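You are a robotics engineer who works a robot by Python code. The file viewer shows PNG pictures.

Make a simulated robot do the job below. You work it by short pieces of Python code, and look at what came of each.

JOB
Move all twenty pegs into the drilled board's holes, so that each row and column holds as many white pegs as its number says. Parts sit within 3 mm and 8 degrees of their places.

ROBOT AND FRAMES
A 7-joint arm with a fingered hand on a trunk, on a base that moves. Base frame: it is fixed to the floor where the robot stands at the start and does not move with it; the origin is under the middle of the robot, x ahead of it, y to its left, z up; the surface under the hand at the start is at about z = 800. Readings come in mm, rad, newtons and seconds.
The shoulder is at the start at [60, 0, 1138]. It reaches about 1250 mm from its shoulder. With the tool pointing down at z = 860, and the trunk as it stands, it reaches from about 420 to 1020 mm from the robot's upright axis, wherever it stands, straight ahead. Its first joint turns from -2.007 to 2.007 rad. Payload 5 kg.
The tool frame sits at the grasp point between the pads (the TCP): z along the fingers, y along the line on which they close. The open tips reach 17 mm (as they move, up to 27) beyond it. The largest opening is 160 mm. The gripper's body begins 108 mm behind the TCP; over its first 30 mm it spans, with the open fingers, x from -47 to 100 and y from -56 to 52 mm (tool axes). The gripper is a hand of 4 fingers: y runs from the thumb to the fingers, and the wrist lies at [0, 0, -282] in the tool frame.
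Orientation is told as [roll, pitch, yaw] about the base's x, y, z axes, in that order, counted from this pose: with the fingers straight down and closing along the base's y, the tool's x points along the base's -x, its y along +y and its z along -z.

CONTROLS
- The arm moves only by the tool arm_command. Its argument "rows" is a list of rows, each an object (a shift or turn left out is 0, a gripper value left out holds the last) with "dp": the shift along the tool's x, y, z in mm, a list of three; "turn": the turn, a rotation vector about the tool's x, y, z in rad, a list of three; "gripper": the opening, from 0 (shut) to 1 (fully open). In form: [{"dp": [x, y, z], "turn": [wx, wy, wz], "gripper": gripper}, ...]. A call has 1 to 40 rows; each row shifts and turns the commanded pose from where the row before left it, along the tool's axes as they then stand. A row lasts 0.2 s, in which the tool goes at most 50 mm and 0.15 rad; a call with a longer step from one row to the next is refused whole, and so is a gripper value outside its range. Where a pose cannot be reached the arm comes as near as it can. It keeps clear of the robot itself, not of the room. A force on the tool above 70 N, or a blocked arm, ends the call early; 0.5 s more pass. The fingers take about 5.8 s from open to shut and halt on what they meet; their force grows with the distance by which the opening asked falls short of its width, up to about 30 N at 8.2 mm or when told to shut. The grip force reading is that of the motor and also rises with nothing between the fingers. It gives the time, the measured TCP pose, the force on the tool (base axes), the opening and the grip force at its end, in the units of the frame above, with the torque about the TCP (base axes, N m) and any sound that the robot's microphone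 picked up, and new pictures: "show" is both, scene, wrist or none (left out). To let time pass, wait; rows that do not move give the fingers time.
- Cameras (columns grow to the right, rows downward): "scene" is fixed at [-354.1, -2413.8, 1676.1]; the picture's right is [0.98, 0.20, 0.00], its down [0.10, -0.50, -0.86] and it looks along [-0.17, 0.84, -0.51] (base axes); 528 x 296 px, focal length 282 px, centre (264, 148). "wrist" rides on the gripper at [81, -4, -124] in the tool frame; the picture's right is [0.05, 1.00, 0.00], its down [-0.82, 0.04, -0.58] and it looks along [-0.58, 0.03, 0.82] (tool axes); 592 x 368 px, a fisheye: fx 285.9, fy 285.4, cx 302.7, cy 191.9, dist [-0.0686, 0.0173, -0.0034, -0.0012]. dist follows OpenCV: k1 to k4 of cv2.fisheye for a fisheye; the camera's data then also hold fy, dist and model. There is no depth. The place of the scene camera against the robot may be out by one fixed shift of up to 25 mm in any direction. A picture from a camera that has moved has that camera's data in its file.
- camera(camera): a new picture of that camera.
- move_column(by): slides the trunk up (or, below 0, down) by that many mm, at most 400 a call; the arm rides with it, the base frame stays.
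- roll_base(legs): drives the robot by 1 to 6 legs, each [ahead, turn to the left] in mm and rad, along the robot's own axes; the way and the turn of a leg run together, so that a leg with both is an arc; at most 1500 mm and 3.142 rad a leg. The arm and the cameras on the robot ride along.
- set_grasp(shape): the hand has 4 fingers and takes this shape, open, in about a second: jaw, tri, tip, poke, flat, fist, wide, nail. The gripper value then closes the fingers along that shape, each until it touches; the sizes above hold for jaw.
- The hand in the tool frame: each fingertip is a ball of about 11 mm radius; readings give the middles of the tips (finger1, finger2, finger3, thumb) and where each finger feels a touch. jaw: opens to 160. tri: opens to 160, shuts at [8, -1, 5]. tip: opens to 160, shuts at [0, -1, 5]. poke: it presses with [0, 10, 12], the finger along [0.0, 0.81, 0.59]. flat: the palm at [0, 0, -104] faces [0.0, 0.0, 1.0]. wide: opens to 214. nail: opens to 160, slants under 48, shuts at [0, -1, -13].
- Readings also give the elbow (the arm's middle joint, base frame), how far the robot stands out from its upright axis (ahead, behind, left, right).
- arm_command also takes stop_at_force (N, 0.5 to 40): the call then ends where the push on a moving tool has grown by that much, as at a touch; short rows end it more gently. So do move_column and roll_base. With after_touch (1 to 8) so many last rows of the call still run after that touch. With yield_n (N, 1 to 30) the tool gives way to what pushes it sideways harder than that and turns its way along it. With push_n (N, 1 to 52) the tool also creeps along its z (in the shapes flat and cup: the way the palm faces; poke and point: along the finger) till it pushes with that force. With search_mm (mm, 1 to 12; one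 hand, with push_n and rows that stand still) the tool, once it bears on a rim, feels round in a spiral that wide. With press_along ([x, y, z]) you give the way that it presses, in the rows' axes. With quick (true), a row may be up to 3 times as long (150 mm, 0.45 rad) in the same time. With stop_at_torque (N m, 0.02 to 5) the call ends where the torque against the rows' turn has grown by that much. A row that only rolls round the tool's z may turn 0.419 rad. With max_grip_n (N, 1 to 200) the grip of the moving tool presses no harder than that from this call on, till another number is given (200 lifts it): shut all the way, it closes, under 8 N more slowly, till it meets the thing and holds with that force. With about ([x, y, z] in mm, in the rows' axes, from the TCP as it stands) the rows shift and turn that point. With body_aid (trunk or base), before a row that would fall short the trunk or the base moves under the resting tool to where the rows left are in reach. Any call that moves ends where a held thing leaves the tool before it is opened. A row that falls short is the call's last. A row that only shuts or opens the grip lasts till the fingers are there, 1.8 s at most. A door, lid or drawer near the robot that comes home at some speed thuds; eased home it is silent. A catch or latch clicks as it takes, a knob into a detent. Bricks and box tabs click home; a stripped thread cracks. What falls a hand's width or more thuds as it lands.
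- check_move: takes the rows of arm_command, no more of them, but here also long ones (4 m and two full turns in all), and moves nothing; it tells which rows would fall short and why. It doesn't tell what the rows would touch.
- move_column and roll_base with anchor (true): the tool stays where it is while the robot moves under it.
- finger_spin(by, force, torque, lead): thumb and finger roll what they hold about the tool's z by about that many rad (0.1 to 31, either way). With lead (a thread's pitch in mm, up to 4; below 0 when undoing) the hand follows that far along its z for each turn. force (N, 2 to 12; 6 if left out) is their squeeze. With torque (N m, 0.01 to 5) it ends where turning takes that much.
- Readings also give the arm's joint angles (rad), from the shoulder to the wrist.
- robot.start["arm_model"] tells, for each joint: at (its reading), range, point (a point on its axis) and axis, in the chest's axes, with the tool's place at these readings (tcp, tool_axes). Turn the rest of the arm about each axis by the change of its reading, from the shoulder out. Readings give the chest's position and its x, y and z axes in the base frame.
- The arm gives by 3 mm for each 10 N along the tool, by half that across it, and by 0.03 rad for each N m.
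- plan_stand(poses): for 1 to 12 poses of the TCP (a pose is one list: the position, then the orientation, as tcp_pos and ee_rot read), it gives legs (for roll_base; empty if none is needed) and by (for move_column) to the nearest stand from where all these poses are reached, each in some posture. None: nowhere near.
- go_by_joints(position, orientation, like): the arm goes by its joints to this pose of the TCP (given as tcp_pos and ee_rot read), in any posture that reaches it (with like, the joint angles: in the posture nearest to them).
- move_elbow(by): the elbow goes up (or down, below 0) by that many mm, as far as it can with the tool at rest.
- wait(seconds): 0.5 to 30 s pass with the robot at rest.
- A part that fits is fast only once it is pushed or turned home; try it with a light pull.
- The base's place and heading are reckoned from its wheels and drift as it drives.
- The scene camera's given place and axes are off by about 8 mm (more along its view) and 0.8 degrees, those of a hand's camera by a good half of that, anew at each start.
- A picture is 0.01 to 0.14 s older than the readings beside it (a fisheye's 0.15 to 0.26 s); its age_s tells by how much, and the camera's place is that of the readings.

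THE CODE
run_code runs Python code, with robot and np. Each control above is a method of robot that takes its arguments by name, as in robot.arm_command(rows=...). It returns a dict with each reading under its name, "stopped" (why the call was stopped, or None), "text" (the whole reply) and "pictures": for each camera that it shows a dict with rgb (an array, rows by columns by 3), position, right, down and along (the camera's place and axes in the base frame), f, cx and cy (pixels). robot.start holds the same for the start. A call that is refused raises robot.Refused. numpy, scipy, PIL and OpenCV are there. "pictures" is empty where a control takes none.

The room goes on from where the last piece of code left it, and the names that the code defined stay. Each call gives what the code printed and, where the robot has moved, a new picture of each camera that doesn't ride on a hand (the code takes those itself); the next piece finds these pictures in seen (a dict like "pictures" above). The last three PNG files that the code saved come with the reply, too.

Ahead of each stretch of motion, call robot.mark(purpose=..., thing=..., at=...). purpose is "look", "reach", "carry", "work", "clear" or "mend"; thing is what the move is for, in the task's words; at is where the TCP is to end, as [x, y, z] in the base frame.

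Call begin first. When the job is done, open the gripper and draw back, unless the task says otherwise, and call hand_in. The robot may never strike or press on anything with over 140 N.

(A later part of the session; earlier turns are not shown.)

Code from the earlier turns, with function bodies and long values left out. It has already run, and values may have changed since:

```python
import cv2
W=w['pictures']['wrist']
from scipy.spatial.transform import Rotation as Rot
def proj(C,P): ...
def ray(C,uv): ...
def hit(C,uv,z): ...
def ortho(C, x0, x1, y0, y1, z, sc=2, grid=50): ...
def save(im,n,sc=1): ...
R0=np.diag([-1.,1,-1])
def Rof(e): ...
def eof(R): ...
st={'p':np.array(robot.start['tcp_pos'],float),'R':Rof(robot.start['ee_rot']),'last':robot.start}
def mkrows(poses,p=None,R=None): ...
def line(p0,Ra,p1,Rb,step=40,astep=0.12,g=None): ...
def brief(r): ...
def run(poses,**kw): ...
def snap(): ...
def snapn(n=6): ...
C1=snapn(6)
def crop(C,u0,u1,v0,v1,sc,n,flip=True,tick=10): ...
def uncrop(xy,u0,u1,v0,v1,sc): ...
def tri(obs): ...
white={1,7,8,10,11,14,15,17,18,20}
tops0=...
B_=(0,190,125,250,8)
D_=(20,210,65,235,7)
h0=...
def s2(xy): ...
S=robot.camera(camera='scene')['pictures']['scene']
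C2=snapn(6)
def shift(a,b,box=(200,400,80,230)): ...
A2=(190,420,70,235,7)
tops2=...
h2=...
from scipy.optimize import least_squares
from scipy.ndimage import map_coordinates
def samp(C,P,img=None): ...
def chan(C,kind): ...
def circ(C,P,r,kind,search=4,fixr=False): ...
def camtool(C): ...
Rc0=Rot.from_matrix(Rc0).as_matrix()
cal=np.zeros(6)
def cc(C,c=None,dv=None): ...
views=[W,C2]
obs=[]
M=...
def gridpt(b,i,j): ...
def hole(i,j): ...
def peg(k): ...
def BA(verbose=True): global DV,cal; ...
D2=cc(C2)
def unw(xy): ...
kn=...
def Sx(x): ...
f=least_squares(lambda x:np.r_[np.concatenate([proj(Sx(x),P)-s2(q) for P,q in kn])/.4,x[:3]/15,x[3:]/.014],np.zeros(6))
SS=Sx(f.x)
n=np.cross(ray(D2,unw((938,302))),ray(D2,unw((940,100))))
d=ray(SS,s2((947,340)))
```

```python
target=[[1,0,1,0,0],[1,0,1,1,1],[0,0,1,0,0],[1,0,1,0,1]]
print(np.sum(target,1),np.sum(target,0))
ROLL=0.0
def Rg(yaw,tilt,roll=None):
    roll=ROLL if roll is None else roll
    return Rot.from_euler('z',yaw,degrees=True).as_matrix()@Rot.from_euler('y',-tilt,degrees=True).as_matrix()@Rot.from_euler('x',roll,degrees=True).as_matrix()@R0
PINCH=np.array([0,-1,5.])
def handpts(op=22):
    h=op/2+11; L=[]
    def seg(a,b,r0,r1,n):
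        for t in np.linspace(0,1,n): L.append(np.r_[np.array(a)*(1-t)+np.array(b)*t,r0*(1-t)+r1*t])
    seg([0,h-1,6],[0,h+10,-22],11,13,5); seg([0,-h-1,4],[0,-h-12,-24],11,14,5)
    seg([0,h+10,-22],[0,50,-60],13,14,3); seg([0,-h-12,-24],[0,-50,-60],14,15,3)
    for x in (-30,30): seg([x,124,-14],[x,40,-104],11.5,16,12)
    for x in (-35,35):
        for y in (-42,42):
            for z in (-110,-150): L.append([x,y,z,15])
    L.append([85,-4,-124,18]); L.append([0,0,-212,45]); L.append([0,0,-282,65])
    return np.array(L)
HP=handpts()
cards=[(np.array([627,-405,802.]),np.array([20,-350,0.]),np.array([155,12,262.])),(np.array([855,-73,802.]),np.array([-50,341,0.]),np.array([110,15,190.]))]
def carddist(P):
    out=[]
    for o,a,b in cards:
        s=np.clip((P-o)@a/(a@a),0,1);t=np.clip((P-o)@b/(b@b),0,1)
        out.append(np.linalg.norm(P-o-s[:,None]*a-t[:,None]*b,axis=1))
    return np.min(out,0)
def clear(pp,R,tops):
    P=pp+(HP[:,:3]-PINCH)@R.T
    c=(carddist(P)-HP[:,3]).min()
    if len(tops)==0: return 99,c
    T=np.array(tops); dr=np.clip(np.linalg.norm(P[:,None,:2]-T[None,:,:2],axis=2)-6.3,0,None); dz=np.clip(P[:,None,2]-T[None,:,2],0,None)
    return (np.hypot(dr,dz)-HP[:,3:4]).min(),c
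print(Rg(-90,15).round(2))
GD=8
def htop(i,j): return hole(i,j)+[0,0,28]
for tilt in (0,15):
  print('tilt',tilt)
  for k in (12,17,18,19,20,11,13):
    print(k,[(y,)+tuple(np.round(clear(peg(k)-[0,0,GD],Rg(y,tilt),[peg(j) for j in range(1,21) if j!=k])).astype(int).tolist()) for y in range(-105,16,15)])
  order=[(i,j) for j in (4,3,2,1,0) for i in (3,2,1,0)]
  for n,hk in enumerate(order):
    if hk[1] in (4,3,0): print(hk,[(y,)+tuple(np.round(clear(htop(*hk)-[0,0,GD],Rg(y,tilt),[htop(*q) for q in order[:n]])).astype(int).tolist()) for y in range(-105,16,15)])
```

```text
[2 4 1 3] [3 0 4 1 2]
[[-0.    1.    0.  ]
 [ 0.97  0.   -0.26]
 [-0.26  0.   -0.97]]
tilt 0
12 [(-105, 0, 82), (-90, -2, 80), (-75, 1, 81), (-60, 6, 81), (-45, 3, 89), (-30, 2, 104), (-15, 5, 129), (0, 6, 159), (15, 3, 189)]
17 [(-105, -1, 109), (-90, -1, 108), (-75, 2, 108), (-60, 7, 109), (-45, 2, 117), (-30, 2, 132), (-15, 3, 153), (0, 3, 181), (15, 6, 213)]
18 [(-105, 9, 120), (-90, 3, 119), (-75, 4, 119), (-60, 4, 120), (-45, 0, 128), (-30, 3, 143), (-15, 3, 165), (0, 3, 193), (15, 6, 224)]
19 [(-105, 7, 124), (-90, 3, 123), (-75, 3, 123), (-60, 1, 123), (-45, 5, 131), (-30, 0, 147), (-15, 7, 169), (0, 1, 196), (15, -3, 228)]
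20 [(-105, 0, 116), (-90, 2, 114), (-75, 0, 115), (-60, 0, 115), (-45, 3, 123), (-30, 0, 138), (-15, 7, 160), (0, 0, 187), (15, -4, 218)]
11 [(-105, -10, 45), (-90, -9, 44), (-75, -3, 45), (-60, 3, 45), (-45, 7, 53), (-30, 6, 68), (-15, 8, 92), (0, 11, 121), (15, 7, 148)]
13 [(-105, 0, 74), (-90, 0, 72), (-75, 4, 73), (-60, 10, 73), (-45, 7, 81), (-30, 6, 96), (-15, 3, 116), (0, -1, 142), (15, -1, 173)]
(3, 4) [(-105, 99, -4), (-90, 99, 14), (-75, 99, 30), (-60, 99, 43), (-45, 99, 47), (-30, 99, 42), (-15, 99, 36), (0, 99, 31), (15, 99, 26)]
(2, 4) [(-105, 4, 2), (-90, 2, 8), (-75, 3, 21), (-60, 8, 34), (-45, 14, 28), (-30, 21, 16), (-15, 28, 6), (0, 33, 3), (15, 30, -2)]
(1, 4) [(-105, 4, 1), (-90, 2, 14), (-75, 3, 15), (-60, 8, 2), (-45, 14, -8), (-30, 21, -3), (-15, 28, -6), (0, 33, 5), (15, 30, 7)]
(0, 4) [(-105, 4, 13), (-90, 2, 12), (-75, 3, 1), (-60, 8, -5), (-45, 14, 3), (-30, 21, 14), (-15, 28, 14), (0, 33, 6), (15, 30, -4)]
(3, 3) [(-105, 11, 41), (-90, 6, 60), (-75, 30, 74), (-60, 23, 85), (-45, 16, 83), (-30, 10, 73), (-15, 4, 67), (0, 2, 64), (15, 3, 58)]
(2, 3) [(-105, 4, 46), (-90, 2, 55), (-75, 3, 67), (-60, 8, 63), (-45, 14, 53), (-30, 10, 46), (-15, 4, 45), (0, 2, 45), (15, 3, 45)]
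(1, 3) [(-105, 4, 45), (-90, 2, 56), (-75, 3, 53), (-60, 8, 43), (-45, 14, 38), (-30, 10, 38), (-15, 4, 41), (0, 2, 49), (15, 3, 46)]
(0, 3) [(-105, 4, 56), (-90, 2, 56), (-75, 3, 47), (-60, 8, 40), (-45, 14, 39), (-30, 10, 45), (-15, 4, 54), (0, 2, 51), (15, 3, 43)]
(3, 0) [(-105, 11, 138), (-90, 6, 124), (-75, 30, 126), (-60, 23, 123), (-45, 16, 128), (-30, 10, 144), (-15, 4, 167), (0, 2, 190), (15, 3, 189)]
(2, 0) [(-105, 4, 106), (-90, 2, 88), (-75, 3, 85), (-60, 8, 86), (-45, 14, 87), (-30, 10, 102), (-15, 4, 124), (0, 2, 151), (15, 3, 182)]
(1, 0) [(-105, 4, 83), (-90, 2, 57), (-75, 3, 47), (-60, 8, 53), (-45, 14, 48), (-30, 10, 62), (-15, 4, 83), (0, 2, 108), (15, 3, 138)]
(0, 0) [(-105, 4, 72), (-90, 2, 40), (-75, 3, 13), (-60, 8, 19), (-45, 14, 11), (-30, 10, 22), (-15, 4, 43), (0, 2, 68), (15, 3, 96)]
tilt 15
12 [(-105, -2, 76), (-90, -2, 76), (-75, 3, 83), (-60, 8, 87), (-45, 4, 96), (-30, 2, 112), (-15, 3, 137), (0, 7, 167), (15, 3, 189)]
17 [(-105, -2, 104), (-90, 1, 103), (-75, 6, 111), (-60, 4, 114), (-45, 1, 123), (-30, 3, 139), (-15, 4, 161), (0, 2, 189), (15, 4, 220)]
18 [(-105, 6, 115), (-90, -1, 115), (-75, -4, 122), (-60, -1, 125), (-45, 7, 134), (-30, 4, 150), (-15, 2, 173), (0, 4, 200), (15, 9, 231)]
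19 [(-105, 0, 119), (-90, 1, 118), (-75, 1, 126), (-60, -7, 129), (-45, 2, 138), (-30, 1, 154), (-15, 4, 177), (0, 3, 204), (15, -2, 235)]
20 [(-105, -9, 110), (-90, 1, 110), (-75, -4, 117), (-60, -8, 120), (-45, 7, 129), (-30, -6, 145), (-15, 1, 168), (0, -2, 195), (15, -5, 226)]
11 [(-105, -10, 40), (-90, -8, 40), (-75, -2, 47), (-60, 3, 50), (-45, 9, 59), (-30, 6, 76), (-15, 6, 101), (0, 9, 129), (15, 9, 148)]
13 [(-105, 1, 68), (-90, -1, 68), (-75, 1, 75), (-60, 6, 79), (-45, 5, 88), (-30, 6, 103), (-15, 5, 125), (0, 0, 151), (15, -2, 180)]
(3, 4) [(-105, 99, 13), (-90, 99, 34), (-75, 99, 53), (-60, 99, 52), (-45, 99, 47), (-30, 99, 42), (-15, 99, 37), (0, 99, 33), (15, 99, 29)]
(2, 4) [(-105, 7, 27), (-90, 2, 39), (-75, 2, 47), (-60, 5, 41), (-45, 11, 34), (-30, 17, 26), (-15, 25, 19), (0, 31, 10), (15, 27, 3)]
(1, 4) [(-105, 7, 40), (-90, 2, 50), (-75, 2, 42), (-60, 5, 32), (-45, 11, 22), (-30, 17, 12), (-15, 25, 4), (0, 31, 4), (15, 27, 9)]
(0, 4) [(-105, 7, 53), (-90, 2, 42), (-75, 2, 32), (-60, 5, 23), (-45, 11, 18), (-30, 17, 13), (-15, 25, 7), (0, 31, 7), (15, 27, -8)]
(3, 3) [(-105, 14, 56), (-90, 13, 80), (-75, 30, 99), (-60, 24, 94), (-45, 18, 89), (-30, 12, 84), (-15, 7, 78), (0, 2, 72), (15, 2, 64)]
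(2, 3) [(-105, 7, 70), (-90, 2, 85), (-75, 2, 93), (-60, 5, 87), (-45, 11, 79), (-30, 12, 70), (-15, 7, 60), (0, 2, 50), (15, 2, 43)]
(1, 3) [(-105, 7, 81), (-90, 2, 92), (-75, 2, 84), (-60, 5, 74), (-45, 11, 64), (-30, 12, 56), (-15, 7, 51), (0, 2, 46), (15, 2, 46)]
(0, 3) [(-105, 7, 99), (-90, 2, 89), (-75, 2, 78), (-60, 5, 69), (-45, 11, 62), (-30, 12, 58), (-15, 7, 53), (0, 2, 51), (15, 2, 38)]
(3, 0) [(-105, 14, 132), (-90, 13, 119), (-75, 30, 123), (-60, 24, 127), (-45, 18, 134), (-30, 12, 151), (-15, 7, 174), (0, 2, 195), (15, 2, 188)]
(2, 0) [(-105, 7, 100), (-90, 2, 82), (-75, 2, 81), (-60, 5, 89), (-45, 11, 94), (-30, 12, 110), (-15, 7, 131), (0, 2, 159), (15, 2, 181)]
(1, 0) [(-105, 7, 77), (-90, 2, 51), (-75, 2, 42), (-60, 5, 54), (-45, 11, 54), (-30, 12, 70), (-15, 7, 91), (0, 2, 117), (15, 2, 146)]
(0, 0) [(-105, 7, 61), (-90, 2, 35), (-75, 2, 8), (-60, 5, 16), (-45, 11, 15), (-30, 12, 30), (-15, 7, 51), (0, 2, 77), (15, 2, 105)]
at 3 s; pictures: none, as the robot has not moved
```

```python
def ease(n):
    t=np.arange(1,n+1)/n; return 3*t**2-2*t**3
def eline(p0,Ra,p1,Rb,n,g=None):
    p0=np.asarray(p0,float);p1=np.asarray(p1,float); rv=Rot.from_matrix(Ra.T@Rb).as_rotvec()
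    return [(p0+(p1-p0)*s,Ra@Rot.from_rotvec(rv*s).as_matrix(),g) for s in ease(n)]
def still(poses,n=3): return poses+[(poses[-1][0],poses[-1][1],None)]*n
R=Rg(-45,15); p=peg(11)+[0,0,75]-R@PINCH
robot.mark(purpose='reach',thing='white peg',at=list(map(float,peg(11)-[0,0,GD]-R@PINCH)))
poses=still(eline(st['p'],st['R'],p,R,23,g=24/160),4)
print(robot.check_move(rows=mkrows(poses)[0])['text'])
r=run(poses); print(r['text'])
C3=snapn(4); save(C3['rgb'][::-1,::-1].copy(),'w.png',2.5)
```

```text
every row is in reach
fingertips at the last pose, as now bent (base frame): [[727.0, 283.0, 942.0], [727.0, 235.0, 931.0], [768.0, 242.0, 958.0], [597.0, 106.0, 932.0]]
t 8.9 tcp [661.0, 172.8, 936.5] rot [-0.003, -0.259, -0.785] F [-0.8, 0.3, 0.4] open 23.9 ff 0.0 stop None
clock: 8.9
tcp_pos: [661.0, 172.8, 936.5]
ee_rot: [-0.003, -0.259, -0.785]
ft_force: [-0.8, 0.3, 0.4]
mean force: [-0.13, -0.17, -0.06]
moment: [0.01, -0.02, 0.01]
opening: 23.9
finger_force: 0.0
shape: tip
fingertips: [[29.3, 121.9, -12.7], [-0.4, 22.4, 5.6], [-29.9, 122.0, -12.3], [0.2, -24.5, 3.9]]
joint angles: [-0.456, 0.517, -0.086, 1.984, -0.37, 0.574, -0.096]
elbow: [317.2, 124.0, 1550.7]
joints allow a turn about the tool's z of: [4.363, -3.491]
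trunk travel left (down, up): [-493.0, 497.0]
robot x, y, heading: [1.7, -0.5, 0.001]
stands out: [784.0, 310.0, 350.0, 350.0]
chest position: [1.0, -1.0, 1137.6]
chest axes: [[1.0, 0.0, -0.0001], [0.0, 1.0, -0.0002], [0.0001, 0.0002, 1.0]]
at 9 s; pictures: scene, w.png
```

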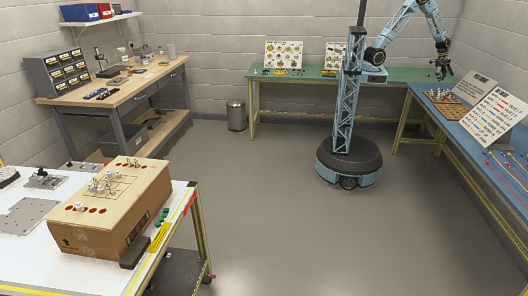

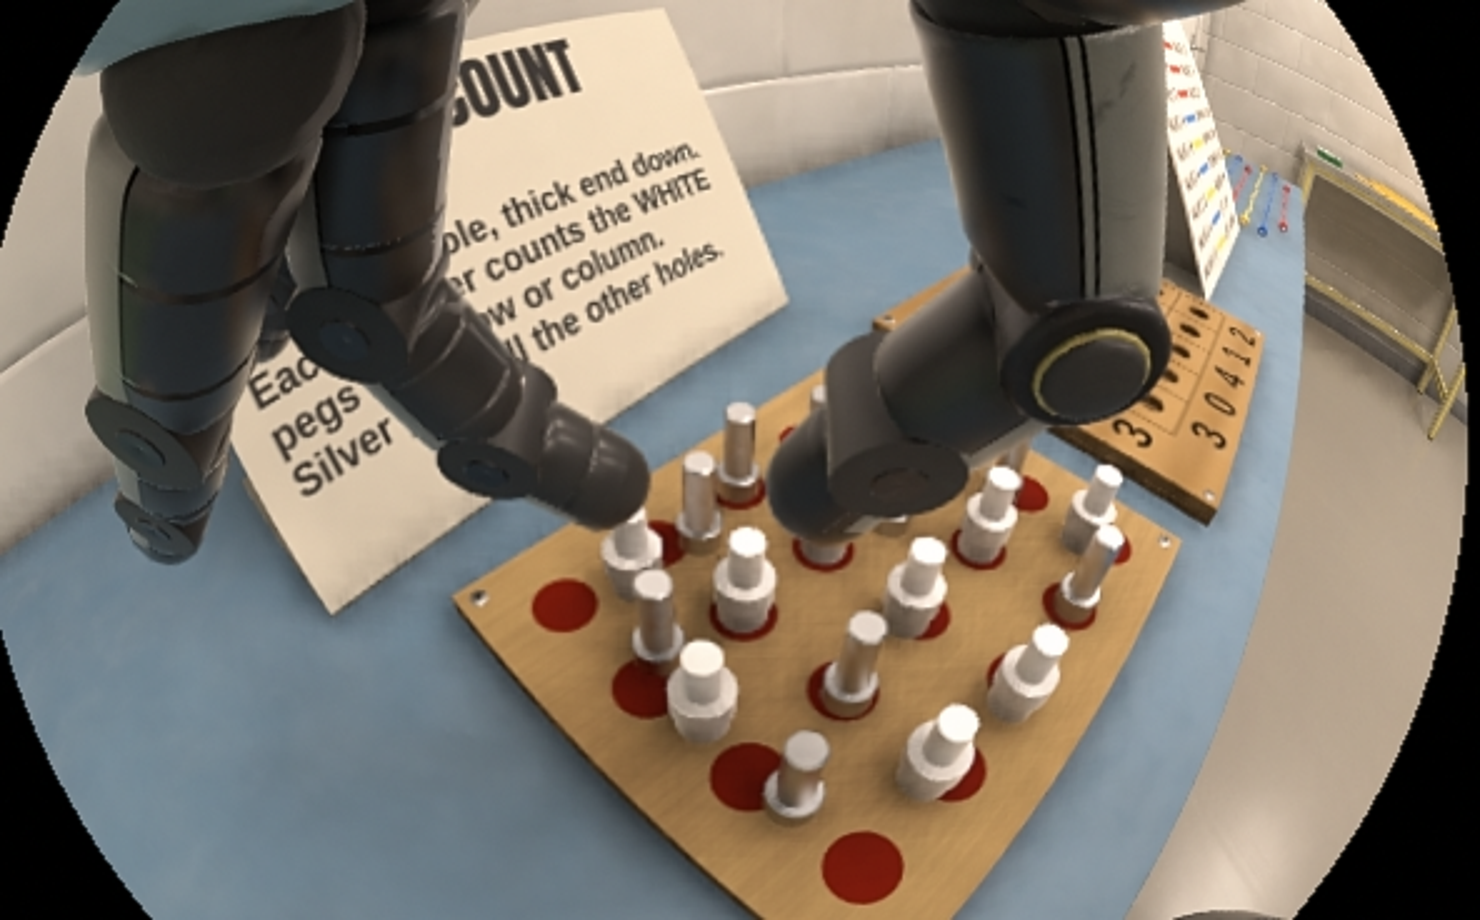

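```python
def toolcam(C,c=None):
    c=cal if c is None else c
    Rn=Rot.from_rotvec(c[3:6]).as_matrix()@Rc0
    D=dict(C); D.update(position=TC0+c[:3],right=Rn[:,0],down=Rn[:,1],along=Rn[:,2]); return D
TC0=np.array([81.3,-4.1,-124.1])
print(camtool(C3))
def overlay(C,name,sc=2.5,left=None,box=None):
    D=cc(C); im=cv2.resize(C['rgb'],None,fx=sc,fy=sc,interpolation=cv2.INTER_CUBIC)
    a=np.linspace(0,2*np.pi,40); U=np.stack([np.cos(a),np.sin(a),0*a],-1)
    def dr(P,r,col):
        uv=proj(D,P+r*U)
        if uv.min()<-500: return
        cv2.polylines(im,[(((uv+.5)*sc-.5)*16).astype(np.int32)],True,col,1,cv2.LINE_AA,4)
    for k in (left if left is not None else M['pegs']): dr(peg(k),6,(0,255,0))
    for i in range(4):
        for j in range(5): dr(hole(i,j),9.6,(0,255,255)); dr(gridpt(M['tray'],i,j),12.7,(0,0,255))
    if box: im=im[int(box[2]*sc):int(box[3]*sc),int(box[0]*sc):int(box[1]*sc)]
    save(im[::-1,::-1].copy(),name)
D2=cc(C2)
reds={(3,0):(236,892),(3,1):(503,908),(3,2):(783,915),(3,3):(1058,915),(3,4):(1326,905),(2,0):(272,640),(2,2):(790,660),(2,4):(1304,653),(1,3):(1040,425),(1,4):(1279,425),(0,0):(340,213),(0,3):(1026,220)}
PP={}
for k,v in reds.items():
    P,rr,q,e=circ(D2,hit(D2,uncrop(v,*A2),815),12.7,'red',2); print(k,P.round(1),round(rr,2),round(q,2),round(e,2)); PP[k]=P
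    if q>.5: obs.append((1,('r',)+k,proj(D2,P)))
f=least_squares(lambda b:np.concatenate([gridpt(b,*k)-P for k,P in PP.items()]),M['tray']);M['tray']=f.x;print(f.x)
overlay(C3,'w.png')
T=toolcam(C3)
for nm,xy,x in [('f dip',(484,468),10),('f pip',(343,336),11),('t ip',(900,480),12),('t mcp',(1088,365),13),('f tip',(598,478),0),('t tip',(820,490),0),('f edge',(651,480),0),('t edge',(768,490),0)]:
    d=ray(T,unw(xy)); print(nm,(T['position']+d*(x-T['position'][0])/d[0]).round(1))
crop(C3,200,420,60,240,6,'a.png');
```

```text
(array([  79.90858859,   -3.65319022, -124.40499054]), array([[ 0.05110717, -0.81430043, -0.57817209],
       [ 0.99867119,  0.04177878,  0.02950535],
       [ 0.00011861, -0.5789809 ,  0.81528864]]))
(3, 0) [586.4 172.4 815. ] 13.06 1.0 0.08
(3, 1) [588.3 124.6 815. ] 13.07 0.71 0.08
(3, 2) [590.1  76.8 815. ] 13.09 0.58 0.08
(3, 3) [592.   28.9 815. ] 13.22 0.71 0.11
(3, 4) [593.7 -18.7 815. ] 13.0 0.79 0.11
(2, 0) [635.5 174.6 815. ] 13.37 0.6 0.11
(2, 2) [639.8  78.8 815. ] 13.16 0.58 0.08
(2, 4) [643.2 -17.1 815. ] 12.85 0.69 0.13
(1, 3) [691.2  32.5 815. ] 12.81 0.65 0.13
(1, 4) [693.8 -17.2 815. ] 11.12 0.4 0.4
(0, 0) [735.7 178.2 815. ] 12.93 0.62 0.17
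(0, 3) [740.8  35.2 815. ] 13.57 0.62 0.13
[733.21104494 179.6494671    0.03904115  48.61898318 815.        ]
f dip [10.  46.6 -9.4]
f pip [ 11.   61.5 -49.5]
t ip [ 12.  -34.  -14.3]
t mcp [ 13.  -57.8 -50.4]
f tip [ 0.  26.9  8.5]
t tip [  0.  -22.1   9.8]
f edge [ 0.  15.   8.3]
t edge [  0.  -10.6  10.6]
at 9 s; pictures: w.png, a.png
```

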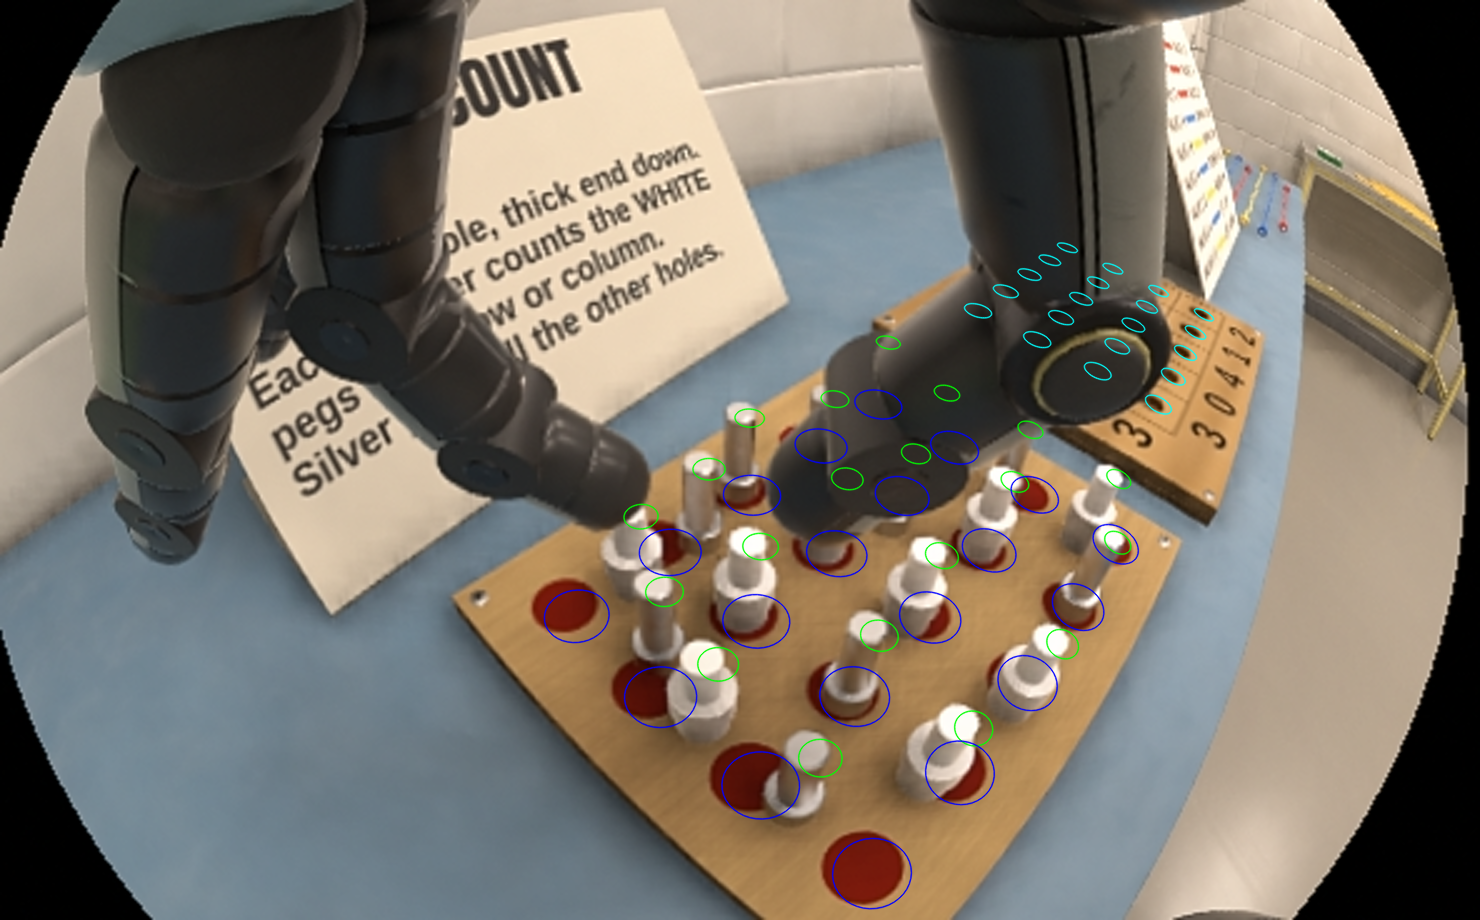

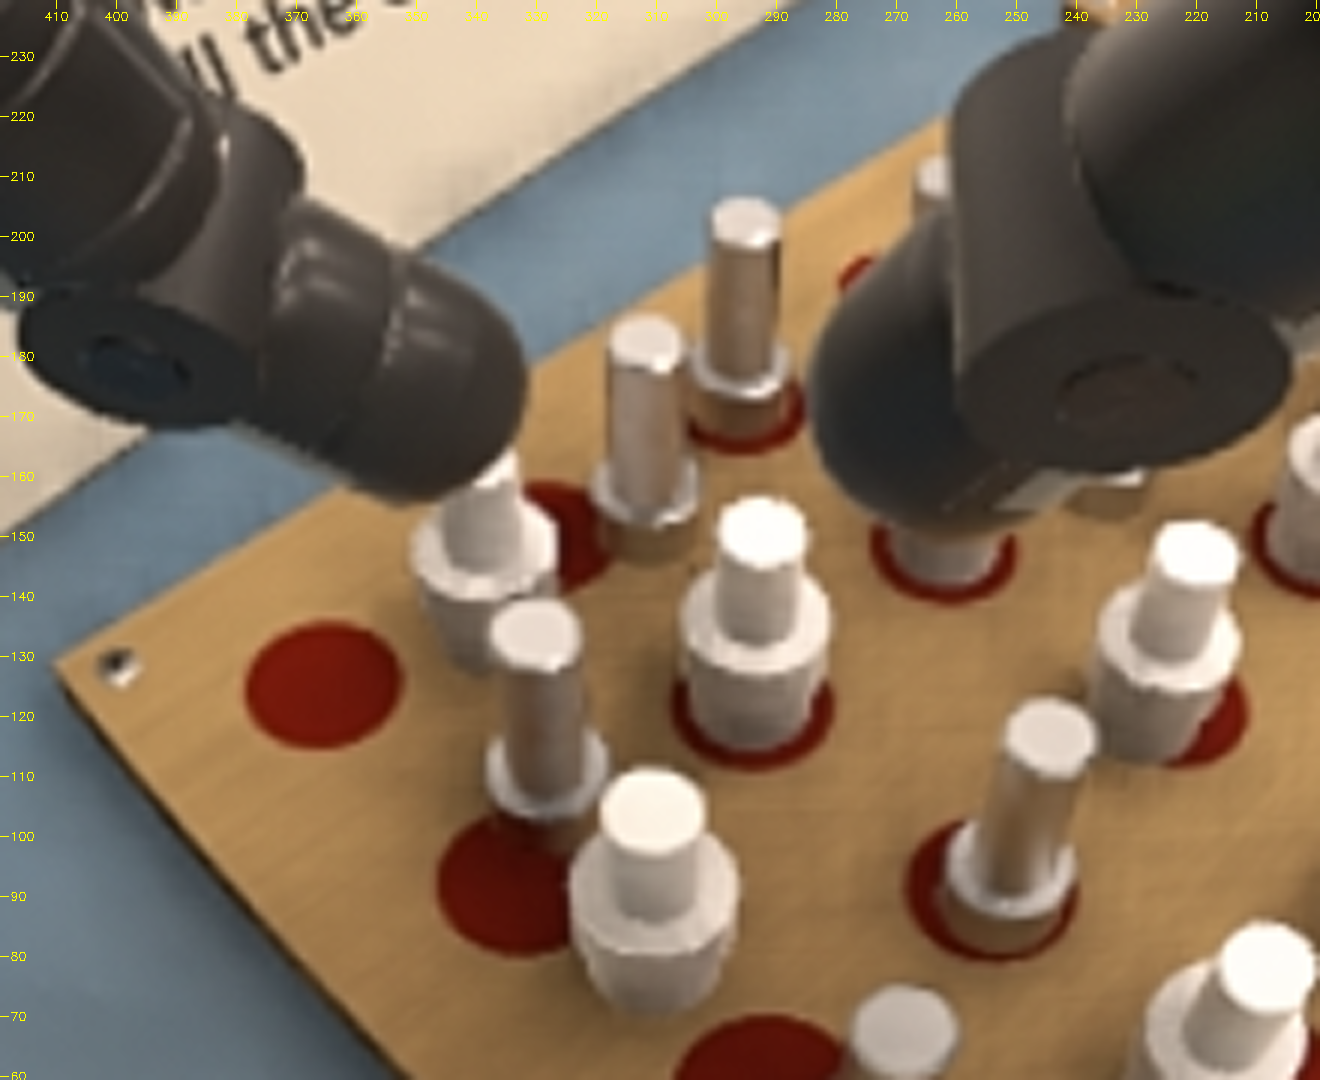

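```python
def addview(C,pk=(),hk=(),rk=(),search=3,verbose=True,qmin=.55):
    vi=len(views); views.append(C); D=cc(C)
    for key,P0,r,kind in [(('p',k),peg(k),6.1,'top') for k in pk]+[(('h',)+k,hole(*k),9.6,'hole') for k in hk]+[(('r',)+k,gridpt(M['tray'],*k),13,'red') for k in rk]:
        P,rr,q,e=circ(D,P0,r,kind,search)
        if verbose: print(key,(P-P0)[:2].round(1),round(rr,2),round(q,2),round(e,2))
        if q>qmin and abs(rr-r)<1: obs.append((vi,key,proj(D,P)))
D3=cc(C3); vi=len(views); views.append(C3)
for k,xy in {2:(698,461),3:(740,411),6:(653,583),7:(747,541),11:(702,657),12:(805,748),13:(867,626),14:(927,549),15:(1003,478),17:(958,721),18:(1050,638),19:(1110,537),20:(1107,474)}.items():
    P,rr,q,e=circ(D3,hit(D3,unw(xy),858),6,'top',1.5); print(k,P.round(1),round(rr,2),round(q,2),round(e,2)); obs.append((vi,('p',k),proj(D3,P)))
for k,xy in {(0,0):(565,605),(1,0):(646,688),(2,0):(748,776),(3,0):(863,867),(2,1):(844,690),(1,1):(744,614),(3,3):(1070,604),(2,3):(980,546)}.items():
    P,rr,q,e=circ(D3,hit(D3,unw(xy),815),13,'red',2); print(k,P.round(1),round(rr,2),round(q,2),round(e,2))
    if q>.5: obs.append((vi,('r',)+k,proj(D3,P)))
def ballfit(C,uv0,a0,a1,rpx):
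    img=C['rgb'].astype(np.float32).mean(2); E=[]
    for a in np.radians(np.linspace(a0,a1,25)):
        t=np.linspace(rpx-4,rpx+4,41); U=np.array([np.cos(a),np.sin(a)]); g=lambda t:map_coordinates(img,[uv0[1]+t*U[1],uv0[0]+t*U[0]],order=1)
        d=g(t+.6)-g(t-.6); w=np.clip(d-.6*d.max(),0,None); E.append(uv0+U*(w@t)/w.sum())
    T=toolcam(C); Ds=ray(T,np.array(E))
    f=least_squares(lambda x:(np.arccos(Ds@ray(T,x[:2]))-x[2])*286,[uv0[0],uv0[1],rpx/286],loss='soft_l1',f_scale=.3)
    return f.x,np.abs(f.fun).mean()
A3=(200,420,60,240,6)
bf=ballfit(C3,uncrop((405,380),*A3),110,280,20.5); bt=ballfit(C3,uncrop((935,412),*A3),-100,30,21)
T=toolcam(C3)
print(bf,bt,proj(T,[0,22.4,5.8]),proj(T,[0,-24.5,3.9]),np.sin(bf[0][2])*np.linalg.norm(T['position']-[0,22.4,5.8]),np.sin(bt[0][2])*np.linalg.norm(T['position']-[0,-24.5,3.9]))
```

```text
2 [732.3 117.3 858. ] 5.83 0.65 0.29
3 [744.1  84.6 858. ] 6.37 0.44 0.44
6 [698.1 166.5 858. ] 6.02 0.77 0.24
7 [691.6 131.3 858. ] 6.41 0.83 0.18
11 [666.9 173.5 858. ] 6.31 1.0 0.12
12 [624.4 173.4 858. ] 6.06 0.81 0.22
13 [640.6 128.8 858. ] 5.93 0.83 0.16
14 [646.   88.8 858. ] 6.37 0.79 0.16
15 [645.5  34.6 858. ] 6.81 0.85 0.25
17 [598.3 136.6 858. ] 6.31 0.92 0.14
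18 [591.9  90.4 858. ] 6.42 0.96 0.14
19 [596.1  29.7 858. ] 6.14 0.71 0.22
20 [611.5  -4.6 858. ] 6.6 0.94 0.15
(0, 0) [740.3 180.4 815. ] 13.13 1.0 0.08
(1, 0) [690.5 178.6 815. ] 12.99 0.58 0.08
(2, 0) [640.7 176.3 815. ] 13.19 0.67 0.15
(3, 0) [591.1 174.5 815. ] 13.14 1.0 0.05
(2, 1) [642.5 128.3 815. ] 13.18 0.71 0.11
(1, 1) [692.2 130.5 815. ] 13.05 0.62 0.1
(3, 3) [596.6  30.8 815. ] 13.22 0.65 0.1
(2, 3) [646.3  32.6 815. ] 13.25 0.6 0.18
(array([351.17189187, 175.09243498,   0.06805513]), np.float64(0.3078531217736604)) (array([261.05829032, 174.22345653,   0.08443755]), np.float64(0.8382839144722632)) [344.66556451 178.31344541] [257.58428224 176.88110134] 10.575524492866224 12.903713395897586
at 9 s; pictures: none, as the robot has not moved
```

```python
toolobs=[(np.array([0,22.4,5.9]),bf[0][:2]),(np.array([0,-24.5,3.9]),bt[0][:2]+[.7,0])]
def BA(verbose=True):
    global cal,DV
    nv=len(views)
    x0=np.r_[cal,M['board'],M['ztop'],np.concatenate([M['pegs'][k] for k in range(1,21)]),M['tray'],np.zeros(6*nv)]
    byv=[[o for o in obs if o[0]==vi] for vi in range(nv)]
    def pt(x,key):
        if key[0]=='h': return gridpt(x[6:11],key[1],key[2])
        if key[0]=='r': return gridpt(x[52:58],key[1],key[2])
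        return np.r_[x[12+2*(key[1]-1):12+2*key[1]],x[11]]
    def f(x):
        res=[x[:3]/4,x[3:6]/0.008]
        T=toolcam(C3,x[:6])
        for P,uv in toolobs: res.append((proj(T,P)-uv)/1.0)
        for vi,C in enumerate(views):
            dv=x[58+6*vi:64+6*vi]; res+=[dv[:3]/.4,dv[3:]/.0012]
            if not byv[vi]: continue
            D=cc(C,x[:6],dv); P=np.array([pt(x,o[1]) for o in byv[vi]])
            res.append(((proj(D,P)-np.array([o[2] for o in byv[vi]]))/(0.6 if vi==0 else .3)).ravel())
        return np.concatenate(res)
    s=least_squares(f,x0,loss='soft_l1',f_scale=1.5,x_scale='jac',max_nfev=30); x=s.x
    sd=np.sqrt(np.diag(np.linalg.pinv(s.jac.T@s.jac)))
    cal=x[:6];M['board']=x[6:11];M['ztop']=x[11];M['tray']=x[52:58];DV=x[58:].reshape(-1,6)
    for k in range(1,21): M['pegs'][k]=x[12+2*(k-1):12+2*k]
    if verbose:
        print('cal',cal.round(4),'sd',sd[:6].round(4),'tool res',s.fun[6:10].round(1));print('board',M['board'].round(3),sd[6:11].round(2),'ztop',round(M['ztop'],2),'tray',M['tray'].round(3),'rms',np.sqrt(np.mean(s.fun**2)).round(2));print(DV.round(4))
def gridpt(b,i,j):
    c,s=np.cos(b[2]),np.sin(b[2]); dx,dy=-i*(b[5] if len(b)>5 else b[3]),-j*b[3]
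    return np.array([b[0]+c*dx-s*dy,b[1]+s*dx+c*dy,b[4]])
M['tray']=np.r_[M['tray'][:5],49.7]
BA(); print(peg(11)); overlay(C3,'w.png')
```

```text
cal [-2.5046 -3.1209  0.9508  0.0009  0.0014  0.0043] sd [0.9259 0.5854 1.4671 0.0018 0.0024 0.0027] tool res [-0.2  0.2  1.1 -0.5]
board [ 761.229 -153.765    0.039   46.569  817.097] [1.92 1.92 0.   0.33 2.15] ztop 855.59 tray [739.778 175.949   0.04   48.109 813.366  49.954] rms 0.53
[[ 0.0665  0.0323  0.054   0.0001 -0.0003 -0.0001]
 [ 0.3734  0.0399  0.394  -0.     -0.001  -0.0002]
 [-0.4979 -0.0726 -0.498   0.0005  0.0013 -0.0001]]
[666.73355637 168.5692684  855.58947819]
at 9 s; pictures: w.png
```

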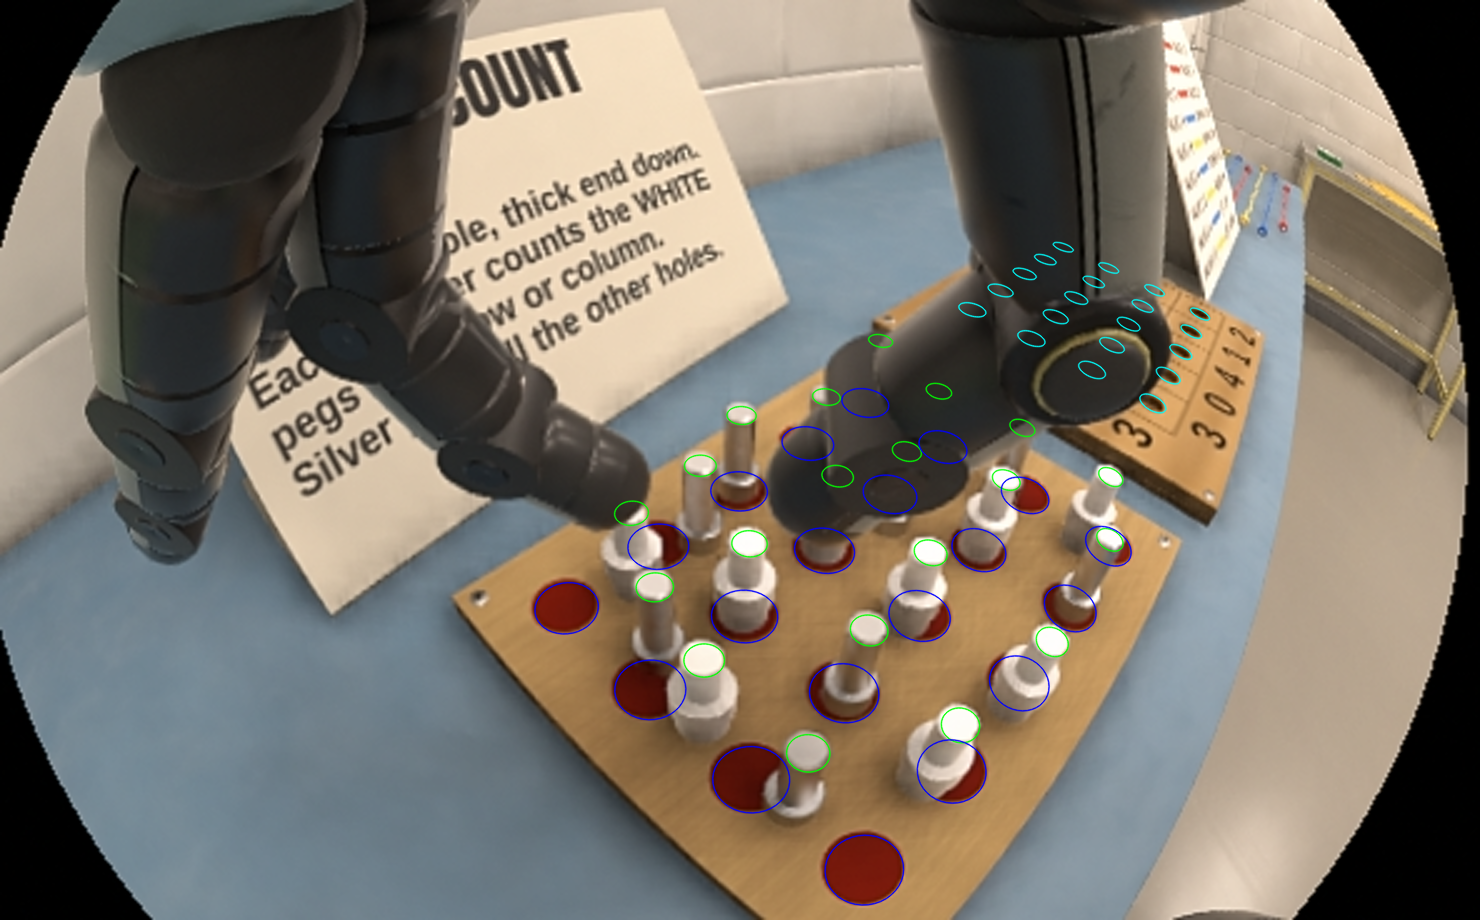

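```python
ROLL=3.3; PINCH=np.array([0,0,5.]); GD=7; TILT=15; OP=22
def handpts(op=22):
    h=op/2+10.5; L=[]
    def seg(a,b,r0,r1,n):
        for t in np.linspace(0,1,n): L.append(np.r_[np.array(a)*(1-t)+np.array(b)*t,r0*(1-t)+r1*t])
    seg([0,h,6],[0,h+21,-11],11,11.5,6); seg([0,-h-2,4],[0,-h-15,-16],12.5,13.5,5)
    seg([0,h+21,-11],[0,h+37,-50],11.5,13,6); seg([0,-h-15,-16],[0,-h-38,-50],13.5,15,5)
    for x in (-30,30): seg([x,122,-12.5],[x,40,-104],11.5,16,12)
    for x in (-35,35):
        for y in (-42,42):
            for z in (-110,-150): L.append([x,y,z,15])
    L.append([85,-4,-124,18]); L.append([0,0,-212,45]); L.append([0,0,-282,65])
    return np.array(L)
HP=handpts()
cards[0]=(np.array([630,-408,802.]),cards[0][1],cards[0][2])
yaws=np.arange(-90,16,5)
def htop(i,j): return hole(i,j)+[0,0,28]
order=[(i,j) for j in (4,3,2,1,0) for i in (3,2,1,0)]
for n,hk in enumerate(order):
    print(hk,[(int(y),)+tuple(np.round(clear(htop(*hk)-[0,0,GD],Rg(y,TILT),[htop(*q) for q in order[:n]])).astype(int).tolist()) for y in range(-70,-19,10)])
# pairwise clearance tables
CL=np.full((21,len(yaws),21),99.); CH=np.full((20,21),99.)
for k in range(1,21):
    for a,y in enumerate(yaws):
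        for j in range(1,21):
            if j!=k: CL[k,a,j],c=clear(peg(k)-[0,0,GD],Rg(y,TILT),[peg(j)])
        CL[k,a,0]=c-12
hy={hk:(-45 if hk not in [(1,4),(0,4)] else -55) for hk in order}
for n,hk in enumerate(order):
    for j in range(1,21): CH[n,j]=clear(htop(*hk)-[0,0,GD],Rg(hy[hk],TILT),[peg(j)])[0]
beam={frozenset(range(1,21)):(0,[])}
for n,hk in enumerate(order):
    nb={}
    for rem,(c0,seq) in beam.items():
        for k in rem:
            if (k in white)!=bool(target[hk[0]][hk[1]]) or (n==0 and k!=11): continue
            r2=rem-{k}; cl=CL[k][:,[0]+list(r2)].min(1)
            cost=np.clip(12-cl,0,None)**2*.5+np.abs(yaws-hy[hk])*.25; a=cost.argmin()
            ch=CH[n,list(r2)].min() if r2 else 99
            c=c0+cost[a]+max(0,12-ch)**2*.5+(np.linalg.norm(peg(k)-peg(seq[-1][0]))*.01 if seq else 0)
            if r2 not in nb or c<nb[r2][0]: nb[r2]=(c,seq+[(k,int(yaws[a]),round(float(cl[a]),1),hk,round(float(ch)))])
    beam=dict(sorted(nb.items(),key=lambda t:t[1][0])[:1500])
plan=list(beam.values())[0][1]
for s in plan: print(s,peg(s[0]).round())
```

```text
(3, 4) [(-70, 99, 53), (-60, 99, 50), (-50, 99, 46), (-40, 99, 42), (-30, 99, 38), (-20, 99, 35)]
(2, 4) [(-70, -3, 42), (-60, 1, 37), (-50, 7, 31), (-40, 12, 25), (-30, 18, 18), (-20, 23, 12)]
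(1, 4) [(-70, -3, 39), (-60, 1, 30), (-50, 7, 20), (-40, 12, 10), (-30, 18, 0), (-20, 23, -5)]
(0, 4) [(-70, -3, 25), (-60, 1, 18), (-50, 7, 13), (-40, 12, 11), (-30, 18, 4), (-20, 23, -2)]
(3, 3) [(-70, 26, 95), (-60, 22, 91), (-50, 18, 87), (-40, 14, 84), (-30, 9, 79), (-20, 4, 73)]
(2, 3) [(-70, -3, 88), (-60, 1, 83), (-50, 7, 76), (-40, 11, 68), (-30, 9, 59), (-20, 4, 49)]
(1, 3) [(-70, -3, 79), (-60, 1, 71), (-50, 7, 63), (-40, 11, 55), (-30, 9, 46), (-20, 4, 40)]
(0, 3) [(-70, -3, 71), (-60, 1, 64), (-50, 7, 58), (-40, 11, 54), (-30, 9, 50), (-20, 4, 45)]
(3, 2) [(-70, 26, 140), (-60, 22, 136), (-50, 18, 132), (-40, 14, 127), (-30, 9, 120), (-20, 4, 111)]
(2, 2) [(-70, -3, 130), (-60, 1, 128), (-50, 7, 121), (-40, 11, 111), (-30, 9, 101), (-20, 4, 92)]
(1, 2) [(-70, -3, 106), (-60, 1, 99), (-50, 7, 99), (-40, 11, 101), (-30, 9, 93), (-20, 4, 86)]
(0, 2) [(-70, -3, 92), (-60, 1, 79), (-50, 7, 72), (-40, 11, 74), (-30, 9, 83), (-20, 4, 80)]
(3, 1) [(-70, 26, 140), (-60, 22, 148), (-50, 18, 148), (-40, 14, 150), (-30, 9, 159), (-20, 4, 151)]
(2, 1) [(-70, -3, 102), (-60, 1, 106), (-50, 7, 113), (-40, 11, 113), (-30, 9, 119), (-20, 4, 131)]
(1, 1) [(-70, -3, 69), (-60, 1, 69), (-50, 7, 78), (-40, 11, 78), (-30, 9, 81), (-20, 4, 91)]
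(0, 1) [(-70, -3, 47), (-60, 1, 38), (-50, 7, 40), (-40, 11, 50), (-30, 9, 46), (-20, 4, 53)]
(3, 0) [(-70, 26, 131), (-60, 22, 131), (-50, 18, 134), (-40, 14, 142), (-30, 9, 154), (-20, 4, 168)]
(2, 0) [(-70, -3, 89), (-60, 1, 94), (-50, 7, 94), (-40, 11, 102), (-30, 9, 113), (-20, 4, 126)]
(1, 0) [(-70, -3, 49), (-60, 1, 59), (-50, 7, 56), (-40, 11, 62), (-30, 9, 73), (-20, 4, 86)]
(0, 0) [(-70, -3, 10), (-60, 1, 19), (-50, 7, 22), (-40, 11, 22), (-30, 9, 33), (-20, 4, 46)]
(11, 5, 8.3, (3, 4), 210) [667. 169. 856.]
(12, -75, 12.5, (2, 4), 202) [624. 169. 856.]
(17, -55, 14.5, (1, 4), 219) [597. 131. 856.]
(13, -60, 11.4, (0, 4), 232) [640. 124. 856.]
(4, 10, 5.5, (3, 3), 165) [730.  43. 856.]
(3, -30, 8.4, (2, 3), 155) [745.  79. 856.]
(14, -35, 11.8, (1, 3), 158) [646.  83. 856.]
(19, -45, 15.0, (0, 3), 171) [596.  25. 856.]
(20, -15, 12.1, (3, 2), 119) [611. -11. 856.]
(15, -30, 9.7, (2, 2), 109) [645.  28. 856.]
(8, -85, 11.2, (1, 2), 112) [694.  78. 856.]
(18, -45, 13.2, (0, 2), 130) [591.  84. 856.]
(9, -55, 14.1, (3, 1), 73) [684.  46. 856.]
(2, -40, 5.6, (2, 1), 63) [732. 112. 856.]
(5, -40, 13.4, (1, 1), 100) [743. -14. 856.]
(16, -45, 8.9, (0, 1), 127) [657.  -8. 856.]
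(1, -10, 12.0, (3, 0), 33) [730. 147. 856.]
(6, -65, 11.0, (2, 0), 37) [698. 162. 856.]
(7, -45, 35.1, (1, 0), 63) [692. 126. 856.]
(10, -45, 44.8, (0, 0), 99) [699.  -1. 856.]
at 9 s; pictures: none, as the robot has not moved
```

```python
for k in range(1,21):
    out=[]
    for y in (-60,-45,-30):
        a=list(yaws).index(y); out.append([(j,round(float(CL[k,a,j]))) for j in range(21) if CL[k,a,j]<9])
    print(k,'W' if k in white else 'S',out)
```

```text
1 W [[(0, -9), (6, 9), (7, -6)], [(0, 0), (2, 8), (7, -5)], [(2, 2), (7, 1)]]
2 S [[(0, -7), (8, 4)], [(0, 2), (1, 8), (8, 0)], [(1, 0), (3, 8), (8, 2)]]
3 S [[(0, -13), (4, 7), (8, 4)], [(0, -4), (4, 0)], [(2, 8), (4, -7)]]
4 S [[(0, 4), (3, 4), (9, 4)], [(3, -4), (10, 4)], [(3, -8), (10, 1)]]
5 S [[(0, 0)], [(0, 9)], []]
6 S [[(7, 9), (11, 1)], [(7, 3), (11, 9)], [(7, -4)]]
7 W [[(1, -6), (13, 5)], [(1, 0), (6, 1), (14, 9)], [(1, 8), (6, -6)]]
8 W [[(2, 0), (9, 4), (14, 7)], [(2, 1), (9, -2)], [(2, 7), (7, 6), (9, -9)]]
9 S [[(8, 4), (15, -7)], [(1, 3), (8, -3), (15, -4)], [(6, 2), (8, -11), (15, 3), (16, 7)]]
10 W [[(4, 5), (16, -5)], [(4, 1), (16, 2)], [(2, -2), (4, 2)]]
11 W [[(6, 4), (12, 0)], [(12, 8), (13, 5)], [(13, 0)]]
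12 S [[(11, 7), (17, 5)], [(17, -2)], [(17, -5)]]
13 S [[(11, 7), (17, 6)], [(11, 0), (18, 8)], [(11, 0), (14, 8)]]
14 W [[(7, 8), (18, 9)], [(7, 8)], [(13, 5)]]
15 W [[(2, -3), (9, -5), (19, 3), (20, 7)], [(6, 9), (7, 4), (9, 2), (20, 2)], [(11, 5), (14, 9), (20, 1)]]
16 S [[(3, -3), (10, 1), (20, 1)], [(2, 3), (9, 7), (10, 9), (20, 9)], [(7, 0), (9, 5)]]
17 W [[(12, 1)], [(12, -4)], [(12, -3), (18, 5)]]
18 W [[(6, 9), (11, 0), (13, 7)], [(17, 8)], [(17, 0)]]
19 S [[(7, 0)], [(13, 4)], [(12, 6)]]
20 W [[(8, -3), (15, 2), (16, 8)], [(15, 0)], [(13, 0), (15, 4)]]
at 9 s; pictures: none, as the robot has not moved
```

```python
GD=6.5
yaws=np.arange(-100,31,5)
def tables():
    global CLt
    CLt={}
    for tl in (0,15):
        CL=np.full((21,len(yaws),21),99.)
        for k in range(1,21):
            for a,y in enumerate(yaws):
                P=peg(k)-[0,0,GD]+(HP[:,:3]-PINCH)@Rg(y,tl).T
                T=np.array([peg(j) for j in range(1,21)]); dr=np.clip(np.linalg.norm(P[:,None,:2]-T[None,:,:2],axis=2)-6.3,0,None); dz=np.clip(P[:,None,2]-T[None,:,2],0,None)
                CL[k,a,1:]=(np.hypot(dr,dz)-HP[:,3:4]).min(0); CL[k,a,k]=99; CL[k,a,0]=(carddist(P)-HP[:,3]).min()-10
        CLt[tl]=CL
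tables()
hy={hk:-43 for hk in order}; hy[(1,4)]=-52; hy[(0,4)]=-60
ht={hk:(15 if hk[1]==4 else 0) for hk in order}
HH={(a,b):clear(htop(*a)-[0,0,GD],Rg(hy[a],ht[a]),[htop(*b)])[0] for a in order for b in order if a!=b}
def mkplan(rem0,filled0,first=None):
    beam={(frozenset(rem0),frozenset(filled0)):(0,[])}
    for n in range(len(rem0)):
        nb={}
        for (rem,fil),(c0,seq) in beam.items():
            col=max(h[1] for h in order if h not in fil)
            for k in rem:
                if n==0 and first and k!=first: continue
                r2=rem-{k}; cl=CLt[15 if col==4 else 0][k][:,[0]+list(r2)].min(1)
                for hk in order:
                    if hk[1]!=col or hk in fil or (k in white)!=bool(target[hk[0]][hk[1]]): continue
                    cost=np.clip(12-cl,0,None)**2*.5+np.abs(yaws-hy[hk])*.25; a=cost.argmin()
                    ch=min([HH[hk,b] for b in fil]+[99])
                    c=c0+cost[a]+max(0,10-ch)**2*.5
                    key=(r2,fil|{hk})
                    if key not in nb or c<nb[key][0]: nb[key]=(c,seq+[(k,int(yaws[a]),round(float(cl[a]),1),hk,round(float(ch)))])
        beam=dict(sorted(nb.items(),key=lambda t:t[1][0])[:2500])
    return list(beam.values())[0]
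for first in (11,None):
    c,plan=mkplan(range(1,21),[],first); print(c)
    for s in plan: print(s,peg(s[0]).round())
```

```text
141.94872169187985
(11, 5, 8.3, (3, 4), 99) [667. 169. 856.]
(12, -75, 12.5, (0, 4), 70) [624. 169. 856.]
(17, -50, 14.8, (1, 4), 13) [597. 131. 856.]
(5, -40, 15.7, (2, 4), 11) [743. -14. 856.]
(18, -30, 13.6, (1, 3), 12) [591.  84. 856.]
(13, -45, 13.9, (3, 3), 14) [640. 124. 856.]
(19, -40, 11.3, (2, 3), 12) [596.  25. 856.]
(16, -40, 8.3, (0, 3), 12) [657.  -8. 856.]
(14, -30, 11.8, (3, 2), 14) [646.  83. 856.]
(15, -5, 11.3, (2, 2), 12) [645.  28. 856.]
(20, -40, 13.5, (1, 2), 12) [611. -11. 856.]
(10, -65, 11.6, (0, 2), 12) [699.  -1. 856.]
(2, -35, 2.6, (3, 1), 14) [732. 112. 856.]
(3, 30, 12.1, (2, 1), 12) [745.  79. 856.]
(4, -40, 11.9, (1, 1), 12) [730.  43. 856.]
(9, -75, 11.5, (0, 1), 12) [684.  46. 856.]
(1, -15, 11.9, (3, 0), 14) [730. 147. 856.]
(7, -60, 10.5, (1, 0), 12) [692. 126. 856.]
(6, -45, 20.1, (2, 0), 12) [698. 162. 856.]
(8, -45, 34.3, (0, 0), 12) [694.  78. 856.]
141.94872169187985
(11, 5, 8.3, (3, 4), 99) [667. 169. 856.]
(12, -75, 12.5, (0, 4), 70) [624. 169. 856.]
(17, -50, 14.8, (1, 4), 13) [597. 131. 856.]
(5, -40, 15.7, (2, 4), 11) [743. -14. 856.]
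(18, -30, 13.6, (1, 3), 12) [591.  84. 856.]
(13, -45, 13.9, (3, 3), 14) [640. 124. 856.]
(19, -40, 11.3, (2, 3), 12) [596.  25. 856.]
(16, -40, 8.3, (0, 3), 12) [657.  -8. 856.]
(14, -30, 11.8, (3, 2), 14) [646.  83. 856.]
(15, -5, 11.3, (2, 2), 12) [645.  28. 856.]
(20, -40, 13.5, (1, 2), 12) [611. -11. 856.]
(10, -65, 11.6, (0, 2), 12) [699.  -1. 856.]
(2, -35, 2.6, (3, 1), 14) [732. 112. 856.]
(3, 30, 12.1, (2, 1), 12) [745.  79. 856.]
(4, -40, 11.9, (1, 1), 12) [730.  43. 856.]
(9, -75, 11.5, (0, 1), 12) [684.  46. 856.]
(1, -15, 11.9, (3, 0), 14) [730. 147. 856.]
(7, -60, 10.5, (1, 0), 12) [692. 126. 856.]
(6, -45, 20.1, (2, 0), 12) [698. 162. 856.]
(8, -45, 34.3, (0, 0), 12) [694.  78. 856.]
at 9 s; pictures: none, as the robot has not moved
```

```python
for y in (-52,-50,-48,-46): print(y,clear(peg(11)-[0,0,GD],Rg(y,15),[peg(j) for j in range(1,21) if j!=11]))
OP=21
R=Rg(-48,15); p=peg(11)+[0,0,17]-R@PINCH
r=run(still(eline(st['p'],st['R'],p,R,5,g=20.8/160),3))
C4=snapn(4)
left=list(range(1,21))
overlay(C4,'w.png'); print(r['fingertips'])
```

```text
-52 (np.float64(4.665156906025665), np.float64(58.39836835528345))
-50 (np.float64(5.7682850017056495), np.float64(59.66785757876828))
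-48 (np.float64(6.320274034591424), np.float64(61.057967617223596))
-46 (np.float64(5.410414155034907), np.float64(62.56700624827333))
t 10.6 tcp [664.9, 169.1, 877.3] rot [0.054, -0.268, -0.837] F [-0.4, -0.3, -0.7] open 23.2 ff 0.0 stop None
[[30.3, 125.7, -15.1], [0.6, 21.8, 6.3], [-30.0, 125.8, -14.6], [0.2, -22.8, 4.8]]
at 11 s; pictures: scene, w.png
```

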